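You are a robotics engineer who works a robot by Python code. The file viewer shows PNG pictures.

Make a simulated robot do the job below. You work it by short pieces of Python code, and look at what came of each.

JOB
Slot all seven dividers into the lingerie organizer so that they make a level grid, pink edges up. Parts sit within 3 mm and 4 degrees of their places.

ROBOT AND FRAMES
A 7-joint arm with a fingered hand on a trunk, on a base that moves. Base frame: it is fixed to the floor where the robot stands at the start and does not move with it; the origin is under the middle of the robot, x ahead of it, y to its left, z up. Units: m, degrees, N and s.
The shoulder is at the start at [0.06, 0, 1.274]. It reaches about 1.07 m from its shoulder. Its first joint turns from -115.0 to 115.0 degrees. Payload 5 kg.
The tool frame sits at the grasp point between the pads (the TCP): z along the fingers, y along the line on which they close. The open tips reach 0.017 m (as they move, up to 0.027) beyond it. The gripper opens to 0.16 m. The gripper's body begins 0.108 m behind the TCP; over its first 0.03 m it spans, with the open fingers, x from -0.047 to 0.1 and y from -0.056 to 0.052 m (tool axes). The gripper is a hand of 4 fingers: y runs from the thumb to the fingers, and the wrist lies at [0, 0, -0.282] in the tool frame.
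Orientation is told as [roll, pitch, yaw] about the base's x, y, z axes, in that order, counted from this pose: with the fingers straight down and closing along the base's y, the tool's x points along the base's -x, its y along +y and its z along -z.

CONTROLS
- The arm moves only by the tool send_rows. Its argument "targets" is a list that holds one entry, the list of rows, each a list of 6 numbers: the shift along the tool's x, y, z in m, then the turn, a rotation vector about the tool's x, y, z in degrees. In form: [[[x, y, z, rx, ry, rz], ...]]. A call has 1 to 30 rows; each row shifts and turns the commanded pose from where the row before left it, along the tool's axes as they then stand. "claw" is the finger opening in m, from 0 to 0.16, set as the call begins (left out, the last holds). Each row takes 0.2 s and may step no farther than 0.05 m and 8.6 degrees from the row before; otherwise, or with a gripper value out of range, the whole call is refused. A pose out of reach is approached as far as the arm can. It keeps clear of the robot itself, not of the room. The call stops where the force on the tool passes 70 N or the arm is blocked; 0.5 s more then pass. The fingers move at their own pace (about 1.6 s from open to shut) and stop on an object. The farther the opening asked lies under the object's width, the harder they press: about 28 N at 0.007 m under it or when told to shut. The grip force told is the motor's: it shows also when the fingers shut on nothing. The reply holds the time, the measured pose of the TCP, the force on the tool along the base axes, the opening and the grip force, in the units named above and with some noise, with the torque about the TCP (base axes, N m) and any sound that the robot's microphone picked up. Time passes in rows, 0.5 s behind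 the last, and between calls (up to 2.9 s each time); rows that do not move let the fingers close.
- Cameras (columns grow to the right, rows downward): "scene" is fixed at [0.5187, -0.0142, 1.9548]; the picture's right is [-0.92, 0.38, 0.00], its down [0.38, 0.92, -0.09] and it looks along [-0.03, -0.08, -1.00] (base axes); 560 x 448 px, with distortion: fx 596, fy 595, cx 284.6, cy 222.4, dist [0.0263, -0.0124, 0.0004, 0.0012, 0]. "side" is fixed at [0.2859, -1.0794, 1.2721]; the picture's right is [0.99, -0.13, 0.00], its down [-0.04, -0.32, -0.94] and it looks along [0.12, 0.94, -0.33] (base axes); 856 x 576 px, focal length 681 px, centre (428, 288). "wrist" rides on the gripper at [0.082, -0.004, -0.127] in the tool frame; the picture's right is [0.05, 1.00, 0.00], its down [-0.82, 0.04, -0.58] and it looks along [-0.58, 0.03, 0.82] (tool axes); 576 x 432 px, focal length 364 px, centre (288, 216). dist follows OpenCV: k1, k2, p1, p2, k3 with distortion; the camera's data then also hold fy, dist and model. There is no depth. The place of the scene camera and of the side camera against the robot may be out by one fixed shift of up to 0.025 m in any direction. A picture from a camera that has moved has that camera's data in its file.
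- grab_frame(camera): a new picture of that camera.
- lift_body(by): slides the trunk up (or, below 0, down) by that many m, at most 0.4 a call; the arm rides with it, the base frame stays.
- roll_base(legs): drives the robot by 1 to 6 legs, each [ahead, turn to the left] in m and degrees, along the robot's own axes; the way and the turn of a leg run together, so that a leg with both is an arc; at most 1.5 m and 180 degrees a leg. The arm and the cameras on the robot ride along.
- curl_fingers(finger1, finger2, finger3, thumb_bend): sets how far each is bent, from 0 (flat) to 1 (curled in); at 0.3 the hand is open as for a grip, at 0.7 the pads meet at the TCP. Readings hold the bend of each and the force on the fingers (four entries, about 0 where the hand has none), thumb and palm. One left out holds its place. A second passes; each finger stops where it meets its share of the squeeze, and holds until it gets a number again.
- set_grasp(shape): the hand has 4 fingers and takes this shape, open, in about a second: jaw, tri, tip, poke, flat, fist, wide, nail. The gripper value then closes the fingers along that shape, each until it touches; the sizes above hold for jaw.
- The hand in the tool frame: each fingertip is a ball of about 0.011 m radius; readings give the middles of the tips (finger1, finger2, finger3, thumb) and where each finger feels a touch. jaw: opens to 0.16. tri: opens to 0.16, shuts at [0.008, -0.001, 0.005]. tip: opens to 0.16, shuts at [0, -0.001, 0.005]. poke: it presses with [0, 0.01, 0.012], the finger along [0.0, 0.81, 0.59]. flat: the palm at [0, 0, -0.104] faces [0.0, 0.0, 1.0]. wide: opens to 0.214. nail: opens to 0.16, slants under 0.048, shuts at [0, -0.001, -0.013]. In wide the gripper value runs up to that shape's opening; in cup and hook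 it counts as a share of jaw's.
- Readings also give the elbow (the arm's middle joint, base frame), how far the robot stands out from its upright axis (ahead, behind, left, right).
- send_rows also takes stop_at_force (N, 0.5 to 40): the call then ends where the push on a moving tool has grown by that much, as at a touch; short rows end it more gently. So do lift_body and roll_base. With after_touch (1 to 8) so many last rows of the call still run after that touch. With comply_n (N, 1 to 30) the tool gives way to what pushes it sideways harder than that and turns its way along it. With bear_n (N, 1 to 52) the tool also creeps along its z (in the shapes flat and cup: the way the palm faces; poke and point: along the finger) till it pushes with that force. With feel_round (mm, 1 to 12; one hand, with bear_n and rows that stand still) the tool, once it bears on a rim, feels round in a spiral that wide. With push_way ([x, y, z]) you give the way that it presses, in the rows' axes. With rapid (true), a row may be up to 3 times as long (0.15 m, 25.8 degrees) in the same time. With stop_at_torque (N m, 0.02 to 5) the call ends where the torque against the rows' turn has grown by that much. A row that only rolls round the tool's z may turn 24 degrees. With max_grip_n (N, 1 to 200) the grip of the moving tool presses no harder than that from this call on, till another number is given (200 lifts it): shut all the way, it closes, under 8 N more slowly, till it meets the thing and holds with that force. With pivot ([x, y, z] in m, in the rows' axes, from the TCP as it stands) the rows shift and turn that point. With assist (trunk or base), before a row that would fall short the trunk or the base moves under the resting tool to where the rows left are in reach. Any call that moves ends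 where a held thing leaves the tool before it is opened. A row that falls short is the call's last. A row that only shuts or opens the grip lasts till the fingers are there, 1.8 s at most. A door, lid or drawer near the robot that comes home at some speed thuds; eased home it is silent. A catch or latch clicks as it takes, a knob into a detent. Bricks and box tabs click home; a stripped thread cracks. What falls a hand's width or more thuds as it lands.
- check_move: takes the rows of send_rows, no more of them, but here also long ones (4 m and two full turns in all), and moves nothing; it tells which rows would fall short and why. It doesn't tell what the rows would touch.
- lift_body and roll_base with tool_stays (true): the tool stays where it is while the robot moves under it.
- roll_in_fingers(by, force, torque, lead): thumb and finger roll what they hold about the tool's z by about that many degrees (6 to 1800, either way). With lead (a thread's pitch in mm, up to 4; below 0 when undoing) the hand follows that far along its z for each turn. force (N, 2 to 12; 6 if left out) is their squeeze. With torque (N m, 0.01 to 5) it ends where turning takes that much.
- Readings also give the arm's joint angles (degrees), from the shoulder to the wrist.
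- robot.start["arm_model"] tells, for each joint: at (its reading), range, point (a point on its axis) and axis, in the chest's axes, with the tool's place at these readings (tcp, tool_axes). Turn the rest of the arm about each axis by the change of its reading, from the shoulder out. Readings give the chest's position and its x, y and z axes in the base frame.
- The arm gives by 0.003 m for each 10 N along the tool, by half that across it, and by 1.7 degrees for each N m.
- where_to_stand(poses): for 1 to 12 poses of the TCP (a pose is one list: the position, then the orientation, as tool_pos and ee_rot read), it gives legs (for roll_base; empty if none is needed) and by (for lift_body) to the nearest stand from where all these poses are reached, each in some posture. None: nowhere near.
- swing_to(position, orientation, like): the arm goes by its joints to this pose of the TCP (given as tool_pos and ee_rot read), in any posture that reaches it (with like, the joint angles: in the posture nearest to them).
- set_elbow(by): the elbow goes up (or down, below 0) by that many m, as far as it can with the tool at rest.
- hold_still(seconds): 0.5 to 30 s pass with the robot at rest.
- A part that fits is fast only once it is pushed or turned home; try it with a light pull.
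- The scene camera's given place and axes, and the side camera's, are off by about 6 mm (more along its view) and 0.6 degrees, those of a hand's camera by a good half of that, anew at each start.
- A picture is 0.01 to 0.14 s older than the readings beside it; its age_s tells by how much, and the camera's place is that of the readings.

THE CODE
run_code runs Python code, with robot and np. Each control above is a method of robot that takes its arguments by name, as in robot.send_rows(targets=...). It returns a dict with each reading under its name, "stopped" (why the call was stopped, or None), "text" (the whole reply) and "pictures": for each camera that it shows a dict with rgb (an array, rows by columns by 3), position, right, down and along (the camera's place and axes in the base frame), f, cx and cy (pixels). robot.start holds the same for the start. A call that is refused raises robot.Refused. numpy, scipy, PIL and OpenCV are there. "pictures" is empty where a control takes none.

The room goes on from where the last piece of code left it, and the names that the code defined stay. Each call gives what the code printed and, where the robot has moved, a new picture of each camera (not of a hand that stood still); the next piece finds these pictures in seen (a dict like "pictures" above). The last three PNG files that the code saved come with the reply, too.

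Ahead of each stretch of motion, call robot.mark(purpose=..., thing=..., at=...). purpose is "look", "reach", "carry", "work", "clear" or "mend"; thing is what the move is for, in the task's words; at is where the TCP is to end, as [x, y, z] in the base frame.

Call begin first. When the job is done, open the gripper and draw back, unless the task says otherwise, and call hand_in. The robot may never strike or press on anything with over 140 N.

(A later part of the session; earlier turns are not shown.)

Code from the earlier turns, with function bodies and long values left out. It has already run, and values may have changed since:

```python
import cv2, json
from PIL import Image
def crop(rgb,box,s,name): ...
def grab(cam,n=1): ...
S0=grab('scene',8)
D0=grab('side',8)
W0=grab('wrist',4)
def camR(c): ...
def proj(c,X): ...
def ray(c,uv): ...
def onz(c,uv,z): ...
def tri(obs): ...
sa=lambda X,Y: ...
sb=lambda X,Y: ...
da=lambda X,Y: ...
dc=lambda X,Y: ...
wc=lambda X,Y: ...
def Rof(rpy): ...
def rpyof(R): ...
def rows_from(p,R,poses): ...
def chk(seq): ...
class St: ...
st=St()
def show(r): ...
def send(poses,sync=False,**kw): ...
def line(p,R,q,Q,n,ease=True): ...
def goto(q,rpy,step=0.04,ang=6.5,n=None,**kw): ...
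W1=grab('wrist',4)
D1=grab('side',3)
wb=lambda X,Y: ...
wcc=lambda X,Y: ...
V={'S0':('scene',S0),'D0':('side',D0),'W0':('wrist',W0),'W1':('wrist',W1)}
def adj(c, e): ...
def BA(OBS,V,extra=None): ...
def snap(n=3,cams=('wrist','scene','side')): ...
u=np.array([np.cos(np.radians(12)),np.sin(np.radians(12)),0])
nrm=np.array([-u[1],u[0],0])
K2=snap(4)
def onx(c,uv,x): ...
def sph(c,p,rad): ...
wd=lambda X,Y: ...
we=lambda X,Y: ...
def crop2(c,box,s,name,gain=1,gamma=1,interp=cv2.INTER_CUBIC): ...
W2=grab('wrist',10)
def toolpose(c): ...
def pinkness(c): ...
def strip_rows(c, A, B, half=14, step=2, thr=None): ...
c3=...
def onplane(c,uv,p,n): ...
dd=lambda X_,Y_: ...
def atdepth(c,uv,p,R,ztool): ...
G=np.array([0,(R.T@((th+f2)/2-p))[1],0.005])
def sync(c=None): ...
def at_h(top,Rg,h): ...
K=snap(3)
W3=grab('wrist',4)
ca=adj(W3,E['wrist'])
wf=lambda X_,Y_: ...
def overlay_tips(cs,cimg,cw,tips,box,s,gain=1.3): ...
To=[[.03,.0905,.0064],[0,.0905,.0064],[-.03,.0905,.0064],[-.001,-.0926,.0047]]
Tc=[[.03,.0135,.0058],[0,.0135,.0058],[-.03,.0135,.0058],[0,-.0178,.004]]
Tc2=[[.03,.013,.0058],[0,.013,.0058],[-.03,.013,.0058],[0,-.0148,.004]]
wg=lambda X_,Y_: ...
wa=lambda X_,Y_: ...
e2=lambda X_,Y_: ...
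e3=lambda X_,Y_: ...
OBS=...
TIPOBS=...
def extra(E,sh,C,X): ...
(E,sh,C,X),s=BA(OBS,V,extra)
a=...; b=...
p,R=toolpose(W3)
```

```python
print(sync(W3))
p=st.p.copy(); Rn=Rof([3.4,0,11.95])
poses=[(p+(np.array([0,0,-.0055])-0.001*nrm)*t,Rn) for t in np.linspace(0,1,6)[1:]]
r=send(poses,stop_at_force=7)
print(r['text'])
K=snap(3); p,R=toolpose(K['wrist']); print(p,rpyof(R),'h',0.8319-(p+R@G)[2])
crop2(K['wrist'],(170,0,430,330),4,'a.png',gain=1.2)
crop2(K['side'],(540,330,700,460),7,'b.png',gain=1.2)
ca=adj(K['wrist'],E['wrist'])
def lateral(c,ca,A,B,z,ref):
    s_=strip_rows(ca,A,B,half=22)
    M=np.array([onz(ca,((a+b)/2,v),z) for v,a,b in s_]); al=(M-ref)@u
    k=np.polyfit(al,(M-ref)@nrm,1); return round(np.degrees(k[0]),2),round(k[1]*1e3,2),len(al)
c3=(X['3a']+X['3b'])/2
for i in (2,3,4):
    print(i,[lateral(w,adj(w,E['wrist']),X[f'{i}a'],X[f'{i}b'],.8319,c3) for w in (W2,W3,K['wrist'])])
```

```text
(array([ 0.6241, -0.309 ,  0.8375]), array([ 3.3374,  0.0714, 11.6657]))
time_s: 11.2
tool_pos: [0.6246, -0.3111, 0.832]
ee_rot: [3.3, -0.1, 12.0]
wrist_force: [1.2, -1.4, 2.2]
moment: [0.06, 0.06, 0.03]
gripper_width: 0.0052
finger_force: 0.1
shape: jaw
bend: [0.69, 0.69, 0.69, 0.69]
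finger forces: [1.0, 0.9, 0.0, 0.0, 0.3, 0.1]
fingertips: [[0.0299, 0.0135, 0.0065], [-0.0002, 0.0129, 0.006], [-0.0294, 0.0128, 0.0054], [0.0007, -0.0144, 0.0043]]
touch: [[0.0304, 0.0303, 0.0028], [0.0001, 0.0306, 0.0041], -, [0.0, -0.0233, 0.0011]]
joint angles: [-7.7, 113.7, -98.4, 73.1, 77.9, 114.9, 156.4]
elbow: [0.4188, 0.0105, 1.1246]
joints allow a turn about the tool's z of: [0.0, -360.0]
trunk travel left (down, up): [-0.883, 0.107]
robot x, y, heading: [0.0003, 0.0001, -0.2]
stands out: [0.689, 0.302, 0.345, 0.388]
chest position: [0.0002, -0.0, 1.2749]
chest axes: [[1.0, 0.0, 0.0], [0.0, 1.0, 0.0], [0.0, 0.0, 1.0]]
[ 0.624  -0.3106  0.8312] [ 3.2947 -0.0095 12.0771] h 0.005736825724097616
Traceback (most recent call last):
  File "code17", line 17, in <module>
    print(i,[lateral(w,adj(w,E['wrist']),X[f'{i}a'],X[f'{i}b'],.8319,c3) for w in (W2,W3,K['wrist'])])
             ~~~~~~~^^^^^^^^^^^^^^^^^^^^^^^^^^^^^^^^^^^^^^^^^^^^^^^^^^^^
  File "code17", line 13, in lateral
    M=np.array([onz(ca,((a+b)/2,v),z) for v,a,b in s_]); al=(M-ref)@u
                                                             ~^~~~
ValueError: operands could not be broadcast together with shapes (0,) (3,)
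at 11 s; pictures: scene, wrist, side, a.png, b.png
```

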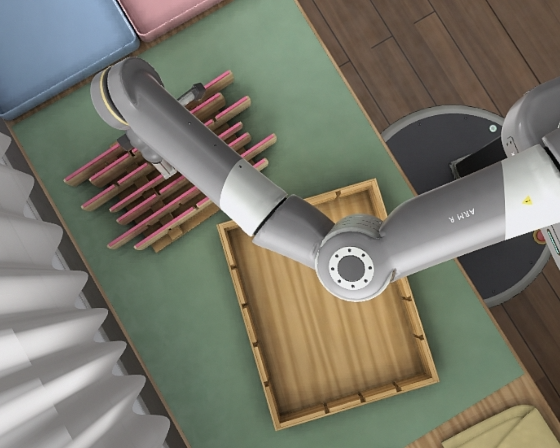

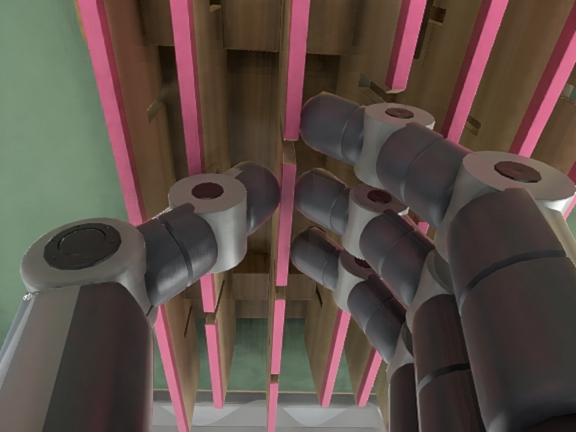

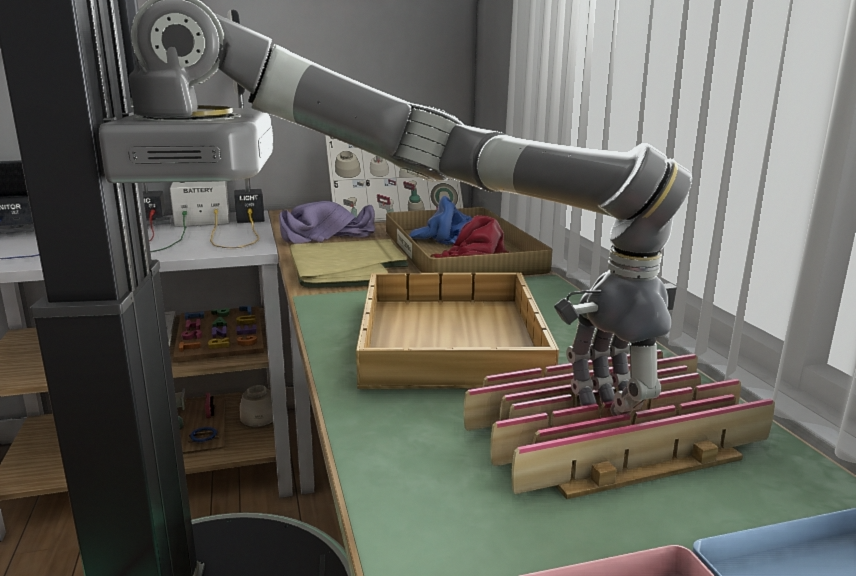

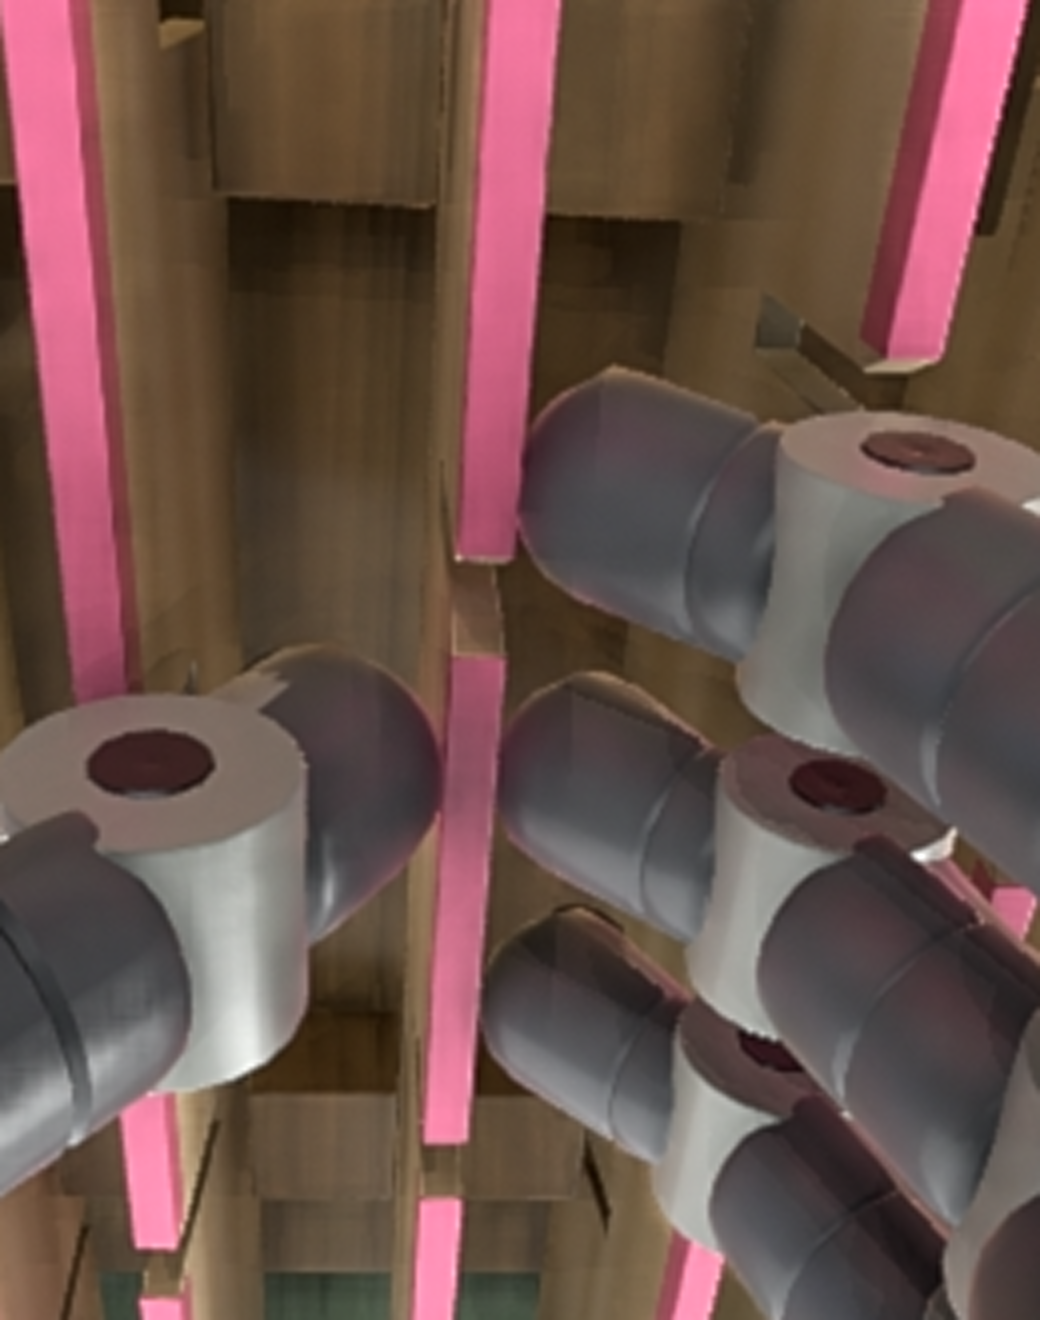

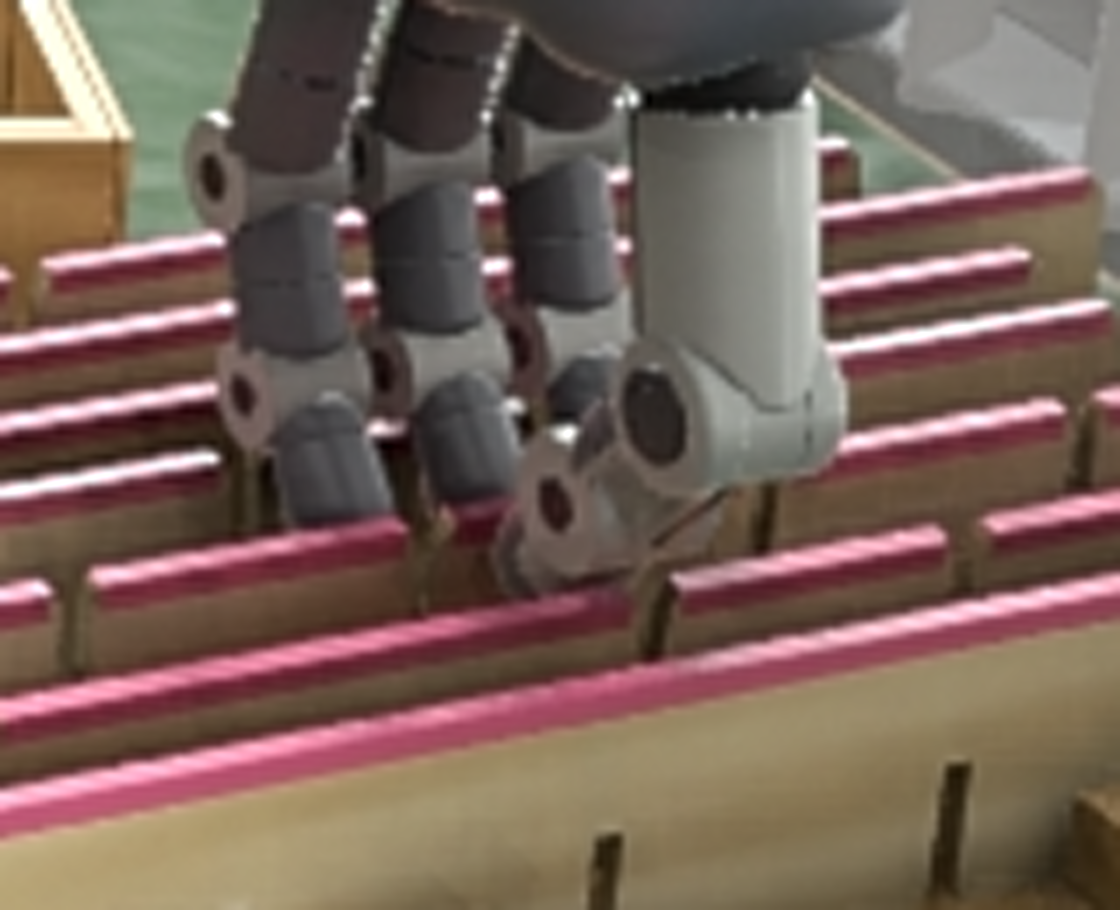

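```python
W4=K['wrist']; sync(W4)
r=send([(st.p,st.R)]*2,claw=0.0); print(r['text'])
W5=grab('wrist',3); print(sync(W5))
if r['finger_force']>5:
    robot.mark(purpose='carry',thing='long divider with top slots',at=[0.377,0.078,0.83])
    p=st.p.copy(); R=st.R.copy()
    r=send([(p+[0,0,dz],R) for dz in (.003,.009,.018,.032,.05,.068,.082,.088)]); print(r['text'])
K=snap(4); print(sync(K['wrist']))
crop2(K['wrist'],(190,0,400,432),3,'a.png',gain=1.2)
crop2(K['side'],(470,270,780,460),4,'b.png',gain=1.2)
```

```text
time_s: 12.1
tool_pos: [0.6236, -0.3101, 0.8308]
ee_rot: [3.3, -0.1, 12.0]
wrist_force: [0.3, -0.3, -0.7]
mean force: [-0.04, -0.07, 1.34]
moment: [-0.01, 0.0, 0.0]
gripper_width: 0.0007
finger_force: 27.6
shape: jaw
bend: [0.7, 0.7, 0.7, 0.69]
finger forces: [8.1, 8.2, 8.1, 0.1, 24.5, 0.0]
fingertips: [[0.0297, 0.0101, 0.0059], [0.0006, 0.01, 0.0073], [-0.03, 0.0096, 0.0059], [-0.0003, -0.0118, 0.0046]]
touch: [[0.0306, 0.0015, 0.0053], [0.0001, 0.0028, 0.0053], [-0.0294, 0.0021, 0.0049], [0.0004, -0.0024, 0.003]]
joint angles: [-7.8, 113.8, -98.4, 73.1, 78.0, 114.8, 156.5]
elbow: [0.417, 0.009, 1.1247]
joints allow a turn about the tool's z of: [0.0, -360.0]
trunk travel left (down, up): [-0.883, 0.107]
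robot x, y, heading: [0.0003, 0.0001, -0.2]
stands out: [0.689, 0.302, 0.345, 0.386]
chest position: [0.0004, -0.0, 1.2748]
chest axes: [[1.0, 0.0, -0.0001], [0.0, 1.0, 0.0], [0.0001, 0.0, 1.0]]
(array([ 0.624 , -0.3095,  0.8294]), array([ 3.3266, -0.0396, 12.2262]))
time_s: 14.1
tool_pos: [0.6237, -0.312, 0.9187]
ee_rot: [3.3, -0.1, 12.0]
wrist_force: [0.1, 0.5, -0.9]
moment: [0.02, 0.0, -0.01]
gripper_width: 0.0006
finger_force: 27.8
shape: jaw
bend: [0.7, 0.7, 0.7, 0.69]
finger forces: [8.5, 8.6, 8.3, 0.1, 25.2, 0.1]
fingertips: [[0.0297, 0.0101, 0.0059], [0.0006, 0.01, 0.0073], [-0.03, 0.0096, 0.0059], [-0.0005, -0.0135, 0.0036]]
touch: [[0.0298, 0.0026, 0.0051], [-0.0005, 0.0016, 0.0056], [-0.0302, 0.0022, 0.0044], [0.0001, -0.0034, 0.0039]]
joint angles: [-8.7, 106.1, -99.6, 77.4, 66.5, 122.2, 149.4]
elbow: [0.432, 0.0189, 1.1739]
joints allow a turn about the tool's z of: [20.0, -360.0]
trunk travel left (down, up): [-0.883, 0.107]
robot x, y, heading: [0.0003, 0.0001, -0.2]
stands out: [0.689, 0.302, 0.345, 0.387]
chest position: [0.0011, 0.0002, 1.2763]
chest axes: [[1.0, 0.0, -0.0001], [0.0, 1.0, 0.0001], [0.0001, -0.0001, 1.0]]
(array([ 0.6229, -0.3108,  0.9188]), array([ 3.2773,  0.0081, 12.1983]))
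at 14 s; pictures: scene, wrist, side, a.png, b.png
```

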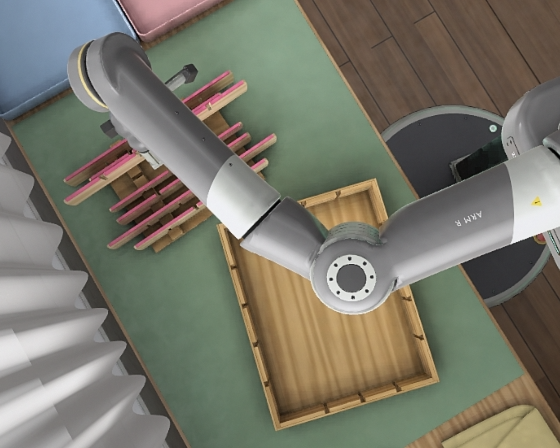

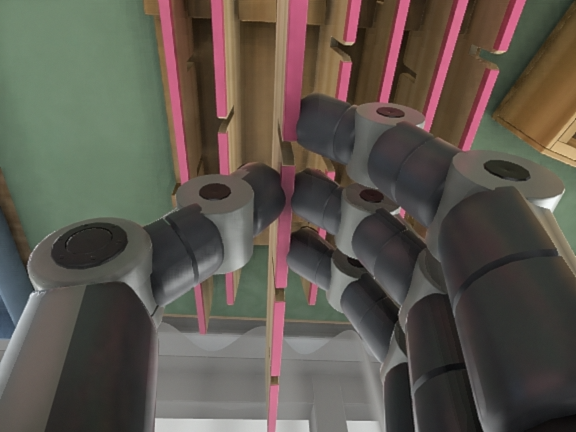

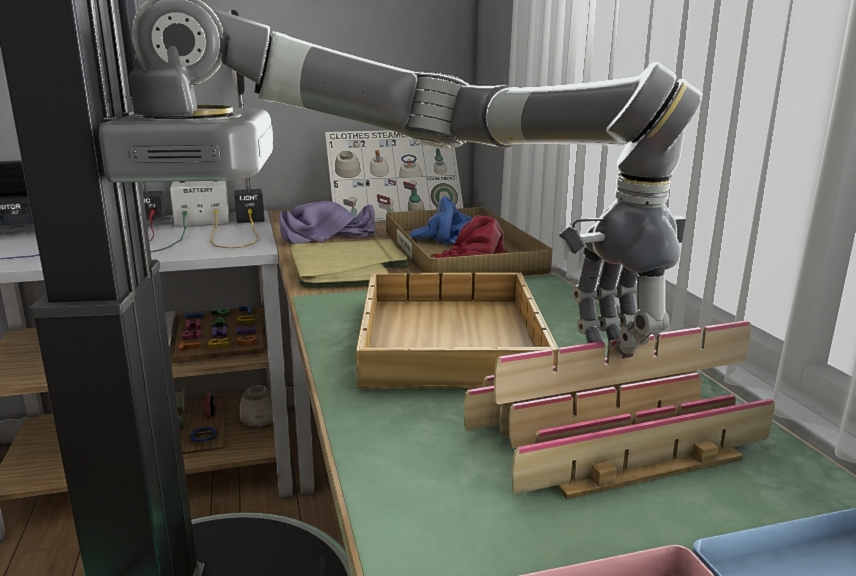

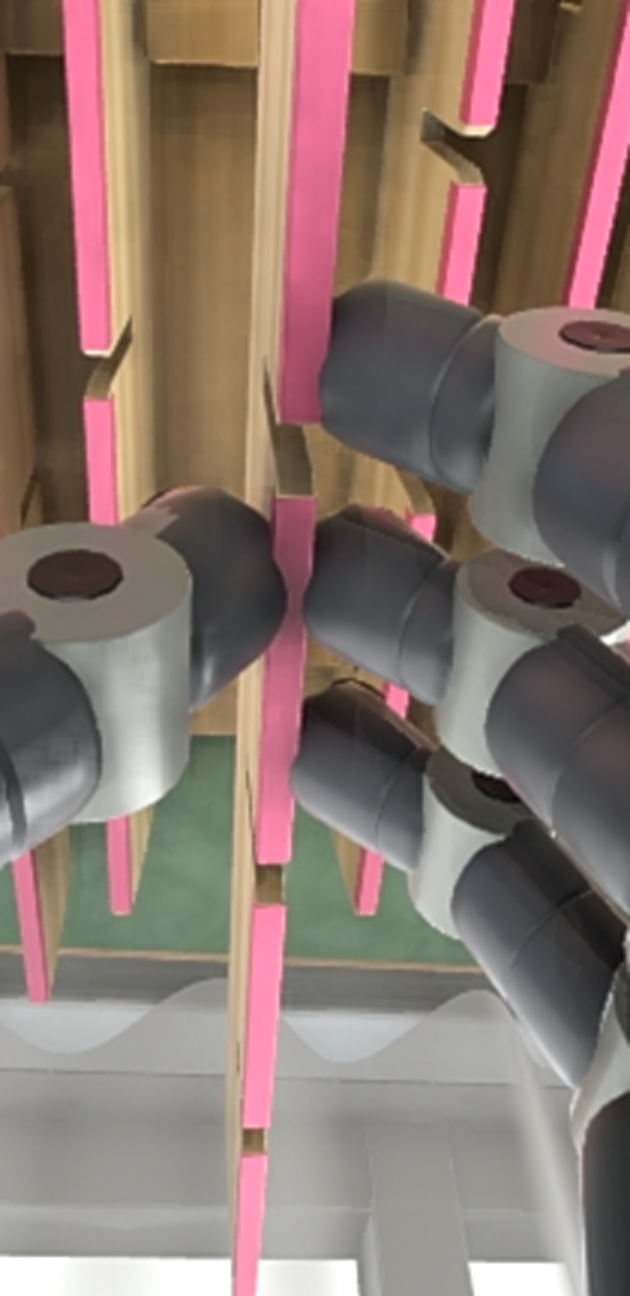

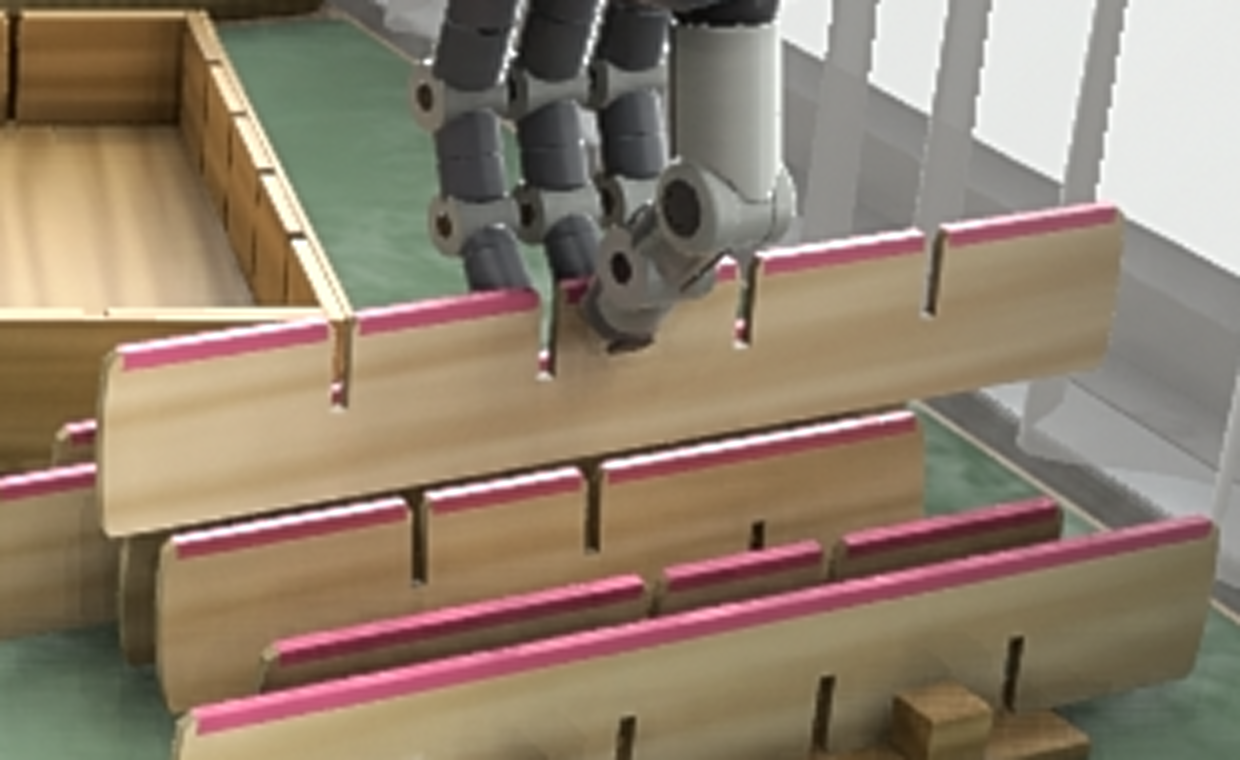

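```python
K6=K
def bez(P,n,ease=True):
    s=np.linspace(0,1,n+1)[1:]
    if ease: s=0.45*s+0.55*(3*s*s-2*s**3)
    out=[]
    for t in s:
        Q=[np.array(p,float) for p in P]
        while len(Q)>1: Q=[a+(b-a)*t for a,b in zip(Q[:-1],Q[1:])]
        out.append(Q[0])
    return out
def curve(P,n,ease=True):
    # P: control points [x,y,z,roll,pitch,yaw]
    return [(q[:3],Rof(q[3:])) for q in bez(P,n,ease)]
cur=np.r_[st.p,rpyof(st.R)]
poses=curve([cur,[0.50,-0.20,0.96,3.3,0,45],[0.425,-0.06,0.95,3.3,0,72]],11)
rw=np.array(rows_from(st.p,st.R,poses)); print(np.linalg.norm(rw[:,:3],axis=1).max(),np.linalg.norm(rw[:,3:],axis=1).max())
r=send(poses); print(r['text'])
K7=snap(5); print(toolpose(K7['wrist'])[0],rpyof(toolpose(K7['wrist'])[1]))
crop2(K7['wrist'],(0,0,576,432),2.4,'a.png',gain=1.1)
```

```text
0.03713404671158588 6.921313263389616
time_s: 16.8
tool_pos: [0.4257, -0.0604, 0.95]
ee_rot: [3.2, 0.0, 71.8]
wrist_force: [-0.1, 0.6, -1.0]
moment: [0.01, 0.04, 0.03]
gripper_width: 0.0006
finger_force: 27.7
shape: jaw
bend: [0.7, 0.7, 0.7, 0.69]
finger forces: [8.3, 8.5, 8.2, 0.0, 25.1, 0.1]
fingertips: [[0.0296, 0.0089, 0.0057], [0.0006, 0.01, 0.0073], [-0.03, 0.0096, 0.0059], [0.0002, -0.0119, 0.0032]]
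touch: [[0.0295, 0.0021, 0.0054], [-0.0002, 0.0021, 0.0049], [-0.0308, 0.0019, 0.0054], [0.0003, -0.0025, 0.0047]]
joint angles: [-57.6, 95.1, -85.2, 132.1, 57.9, 111.8, 87.0]
elbow: [0.3019, 0.3037, 1.2362]
joints allow a turn about the tool's z of: [50.0, -360.0]
trunk travel left (down, up): [-0.883, 0.107]
robot x, y, heading: [0.0003, 0.0001, -0.2]
stands out: [0.505, 0.302, 0.375, 0.345]
chest position: [-0.0008, 0.0, 1.2753]
chest axes: [[1.0, -0.0001, -0.0002], [0.0001, 1.0, 0.0], [0.0002, 0.0, 1.0]]
[ 0.4268 -0.0593  0.9495] [ 3.2976  0.1584 71.9111]
at 17 s; pictures: scene, wrist, side, a.png
```

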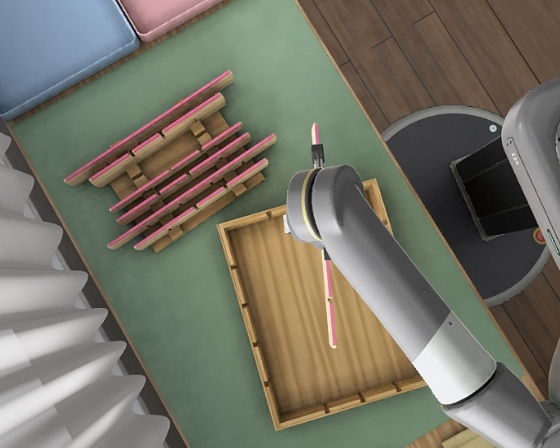

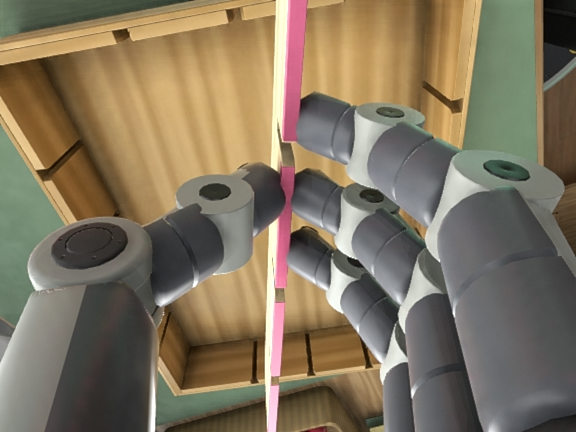

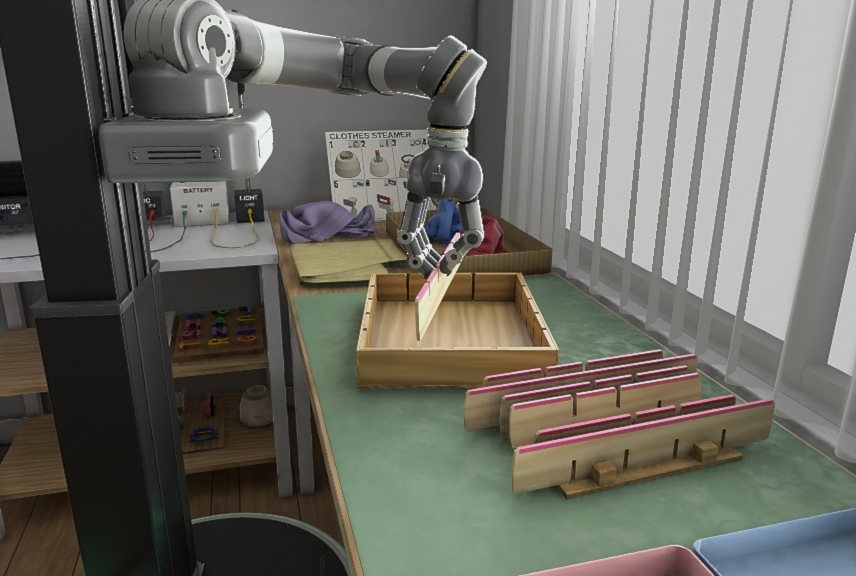

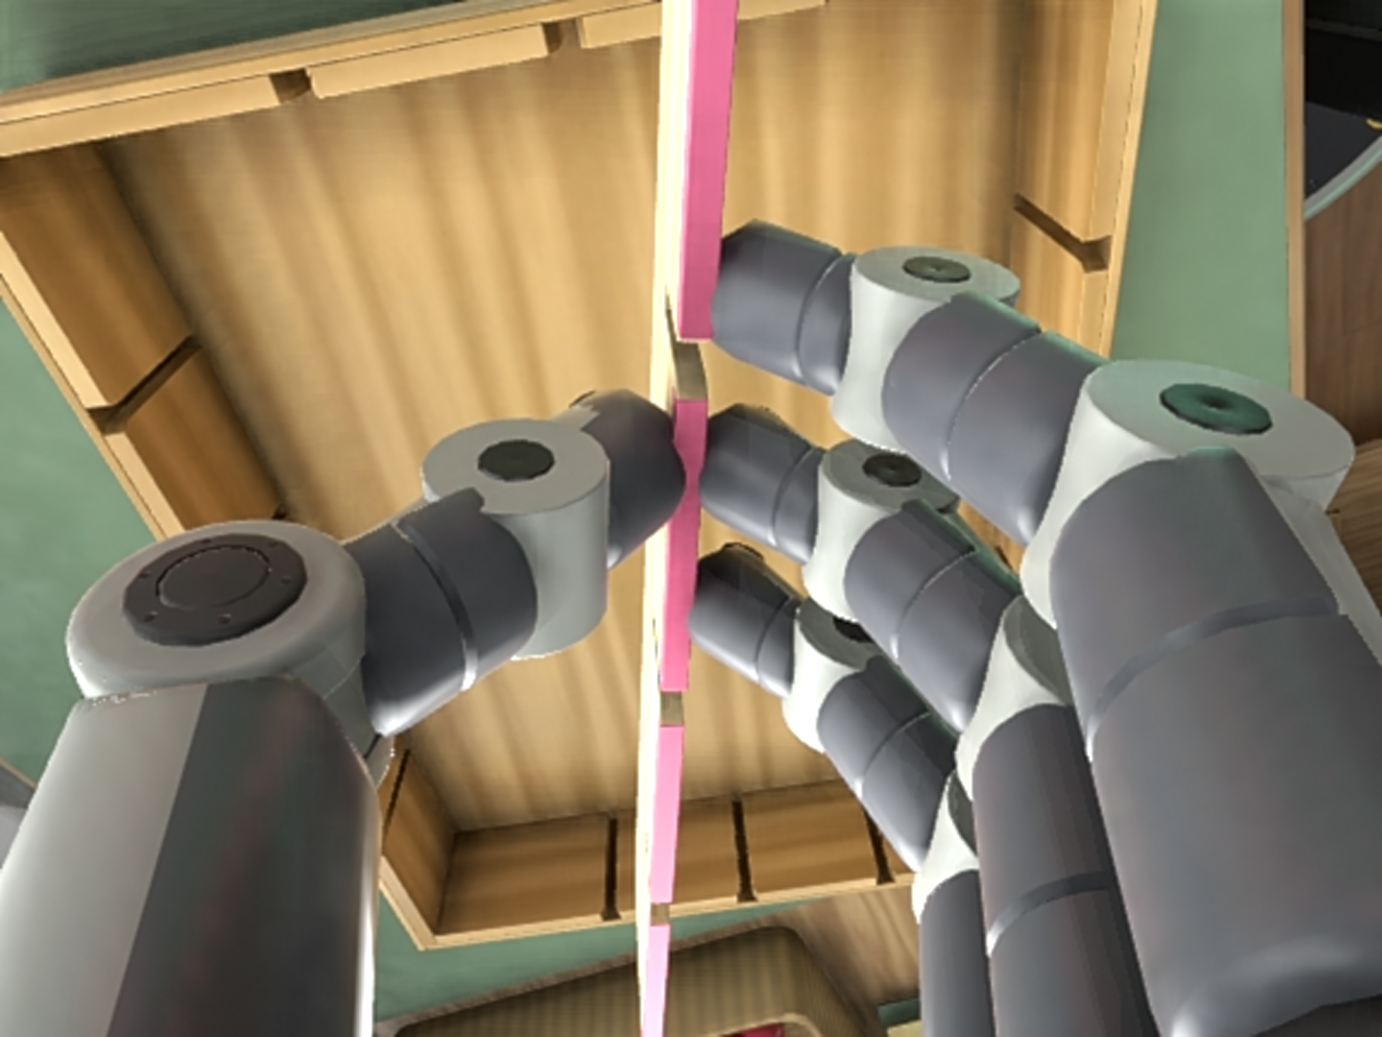

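```python
W7=K7['wrist']
a=crop2(W7,(95,0,255,55),8,None); b=crop2(W7,(160,320,390,410),6,None)
Image.fromarray(a).save('a.png'); Image.fromarray(b).save('b.png')
c1_=crop2(W7,(410,60,480,130),9,None); c2_=crop2(W7,(20,130,90,200),9,None)
Image.fromarray(np.hstack([c1_,c2_])).save('c.png')
```

```text
at 17 s; pictures: a.png, b.png, c.png
```

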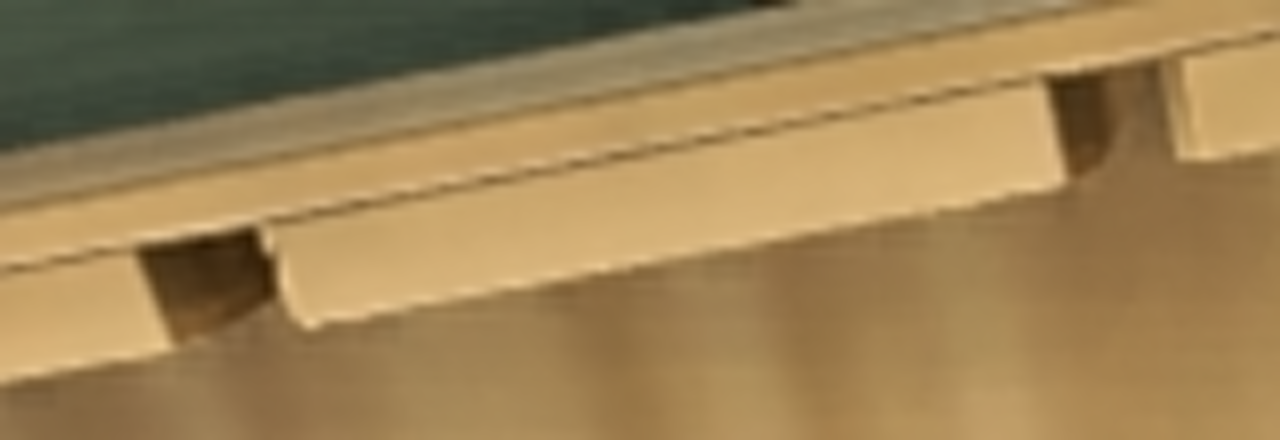

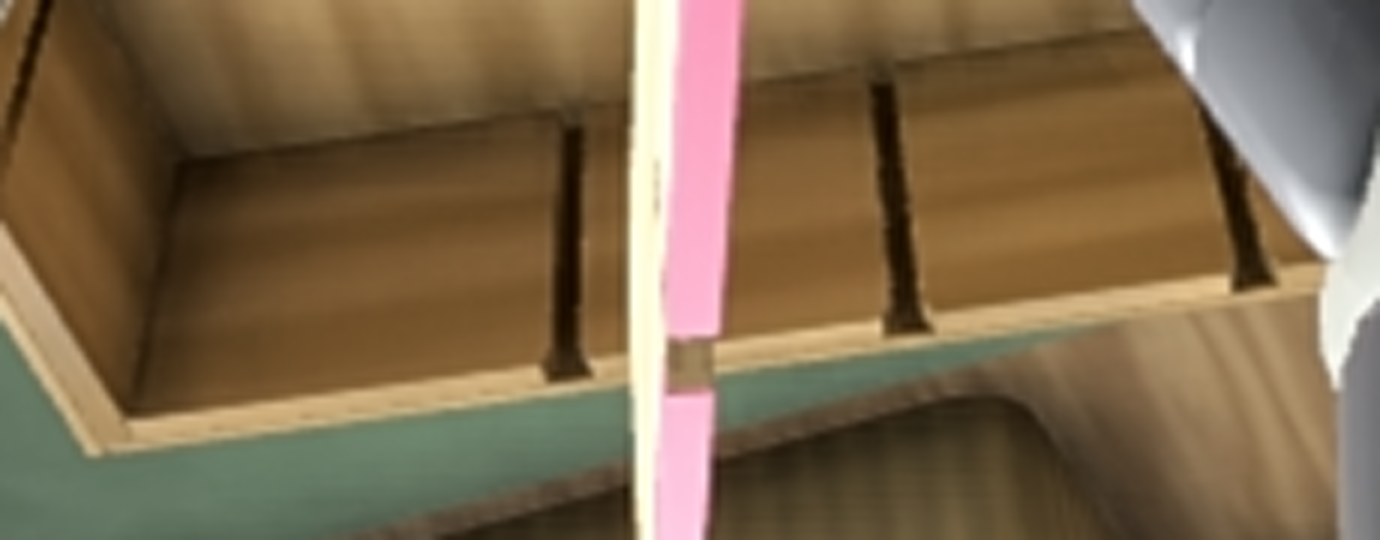

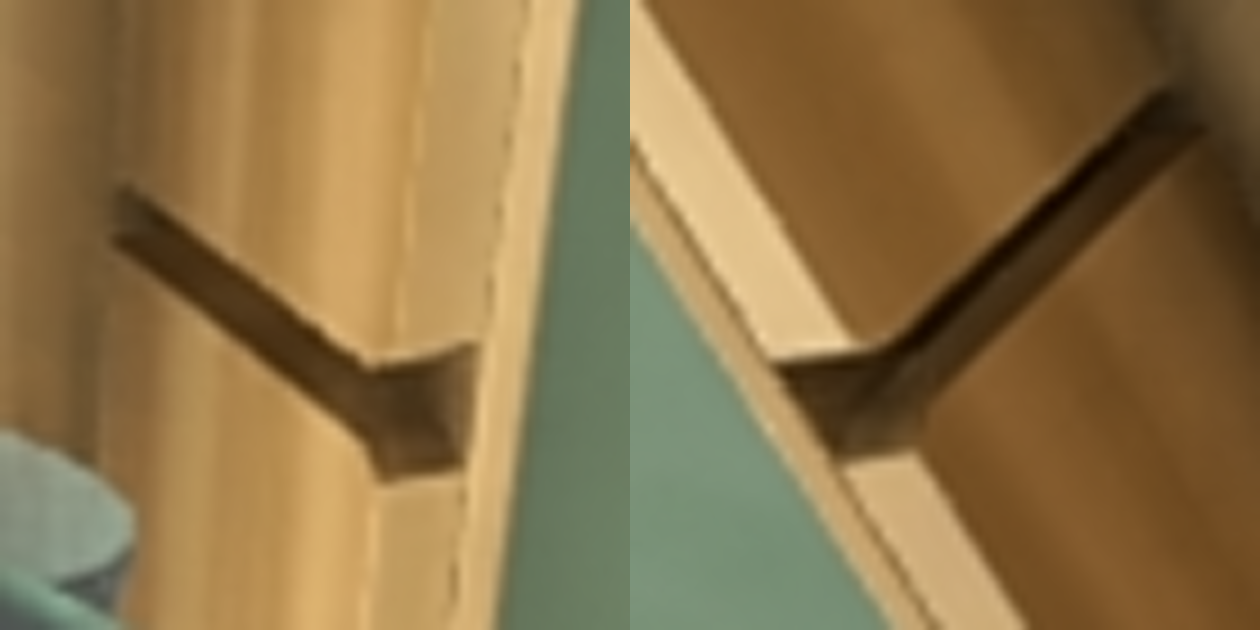

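```python
from scipy.ndimage import map_coordinates, gaussian_filter1d
def samp(img,uv): return map_coordinates(img,[uv[...,1]-.5,uv[...,0]-.5],order=1,mode='nearest')
def chans(c):
    if 'ch' not in c:
        a=c['f32']; mx=a.max(2); mn=a.min(2)
        c['ch']={'L':a.mean(2),'RG':a[...,0]-a[...,1],'pink':pinkness(c),'B':a[...,2],'sat':(mx-mn)/(mx+5),'wood':(a[...,0]+a[...,1])/2-a[...,2]}
    return c['ch']
def find_edge(c,cam,A,B,chan,kind,inward=None,n=20,rng=3,thr=6,mask=None,w=None):
    """kind: +1 value is higher on the side of 'inward' (3D offset), -1 lower, 0 either; 'dark' centre of dark line; 'bright' centre of bright line"""
    img=chans(c)[chan]; out=[]; Hh,Ww=img.shape
    for t in (np.arange(n)+.5)/n:
        Pp=A+(B-A)*t
        if (Pp-cam['position'])@cam['along']<0.03: continue
        q=proj(cam,[Pp,Pp+(B-A)*1e-3]); d=q[1]-q[0]; d/=np.linalg.norm(d); nn=np.array([-d[1],d[0]]); q=q[0]
        if not(3<q[0]<Ww-3 and 2<q[1]<Hh-2): continue
        if mask is not None and mask[int(q[1]),int(q[0])]: continue
        if inward is not None and (proj(cam,Pp+inward*1e-3)[0]-q)@nn<0: nn=-nn
        ext=rng+2+(0 if w is None else w)
        s_=np.arange(-ext,ext+.01,.1)
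        pr=np.mean([samp(img,q+k*d+s_[:,None]*nn) for k in (-1,0,1)],0)
        g=gaussian_filter1d(pr,5,order=1)*10
        if kind in('dark','bright'):
            if kind=='bright': g=-g
            i1=np.argmin(np.where((s_<rng)&(s_>-ext+.5),g,0)); 
            i2=np.argmax(np.where((s_>s_[i1])&(s_<s_[i1]+2*w+2.5),g,-1e9))
            if -g[i1]<thr or g[i2]<thr: continue
            def cen(i,sg):
                lo,hi=max(0,i-12),min(len(s_),i+13); ww=np.clip(sg*g[lo:hi]-.4*sg*g[i],0,None); return (ww*s_[lo:hi]).sum()/ww.sum()
            a_,b_=cen(i1,-1),cen(i2,1); off=(a_+b_)/2
            if abs(off)>rng: continue
            out.append((t,q+off*nn,nn,b_-a_))
        else:
            gg=np.abs(g) if kind==0 else g*kind
            gg=np.where(np.abs(s_)<=rng+1.3,gg,0); i=np.argmax(gg)
            if gg[i]<thr or abs(s_[i])>rng: continue
            lo,hi=max(0,i-12),min(len(s_),i+13); ww=np.clip(gg[lo:hi]-.4*gg[i],0,None); off=(ww*s_[lo:hi]).sum()/ww.sum()
            out.append((t,q+off*nn,nn,gg[i]))
    return out
# box model
B0=dict(bx=0.4690,by=0.0696,bz=0.828,byaw=np.radians(-5.8),a=.1555,b=.195,t=.0115,H=.060,gx0=-.081,gx1=-.017,gx2=.047,gy0=-.111,gy1=-.037,gy2=.037,gy3=.111)
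def boxT(q):
    cs,sn=np.cos(q['byaw']),np.sin(q['byaw']); return np.array([q['bx'],q['by'],q['bz']]),np.array([[cs,-sn,0],[sn,cs,0],[0,0,1]])
def bw(q,v):
    o,Rb=boxT(q); return o+np.array(v,float)@Rb.T
def box_lines(q):
    a,b,t,H=q['a'],q['b'],q['t'],q['H']; L={}
    for nm,(aa,bb,z) in {'o':(a,b,0),'i':(a-t,b-t,0),'f':(a-t,b-t,-H)}.items():
        L[nm+'x-']=([-aa,-bb,z],[-aa,bb,z]); L[nm+'x+']=([aa,-bb,z],[aa,bb,z]); L[nm+'y-']=([-aa,-bb,z],[aa,-bb,z]); L[nm+'y+']=([-aa,bb,z],[aa,bb,z])
    for sg,sn in((-1,'-'),(1,'+')):
        for i in range(3):
            L[f'gx{i}{sn}']=([q[f'gx{i}'],sg*(b-t),-.009],[q[f'gx{i}'],sg*(b-t),-H+.008]); L[f'mx{i}{sn}']=([q[f'gx{i}'],sg*(b-t+.002),0],[q[f'gx{i}'],sg*(b-t+.006),0])
        for i in range(4):
            L[f'gy{i}{sn}']=([sg*(a-t),q[f'gy{i}'],-.009],[sg*(a-t),q[f'gy{i}'],-H+.008]); L[f'my{i}{sn}']=([sg*(a-t+.002),q[f'gy{i}'],0],[sg*(a-t+.006),q[f'gy{i}'],0])
    return {k:bw(q,v) for k,v in L.items()}
def draw(c,cam,lines,box,s,gain=1.1,col=(0,255,255),im=None):
    if im is None: im=crop2(c,box,s,None,gain=gain)
    for A,B in lines:
        Pp=A+(B-A)*np.linspace(0,1,12)[:,None]; ok=(Pp-cam['position'])@cam['along']>.03
        if ok.sum()<2: continue
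        q=(proj(cam,Pp[ok])-box[:2])*s-.5
        cv2.polylines(im,[(q*16).astype(np.int32)],False,col,1,cv2.LINE_AA,4)
    return im
BL=box_lines(B0)
Image.fromarray(draw(W7,adj(W7,E['wrist']),BL.values(),(0,0,576,432),2.4)).save('a.png')
Image.fromarray(draw(S0,C['S0'],BL.values(),(200,165,450,440),4)).save('b.png')
Image.fromarray(draw(D0,C['D0'],BL.values(),(345,260,575,400),6)).save('c.png')
```

```text
at 17 s; pictures: a.png, b.png, c.png
```

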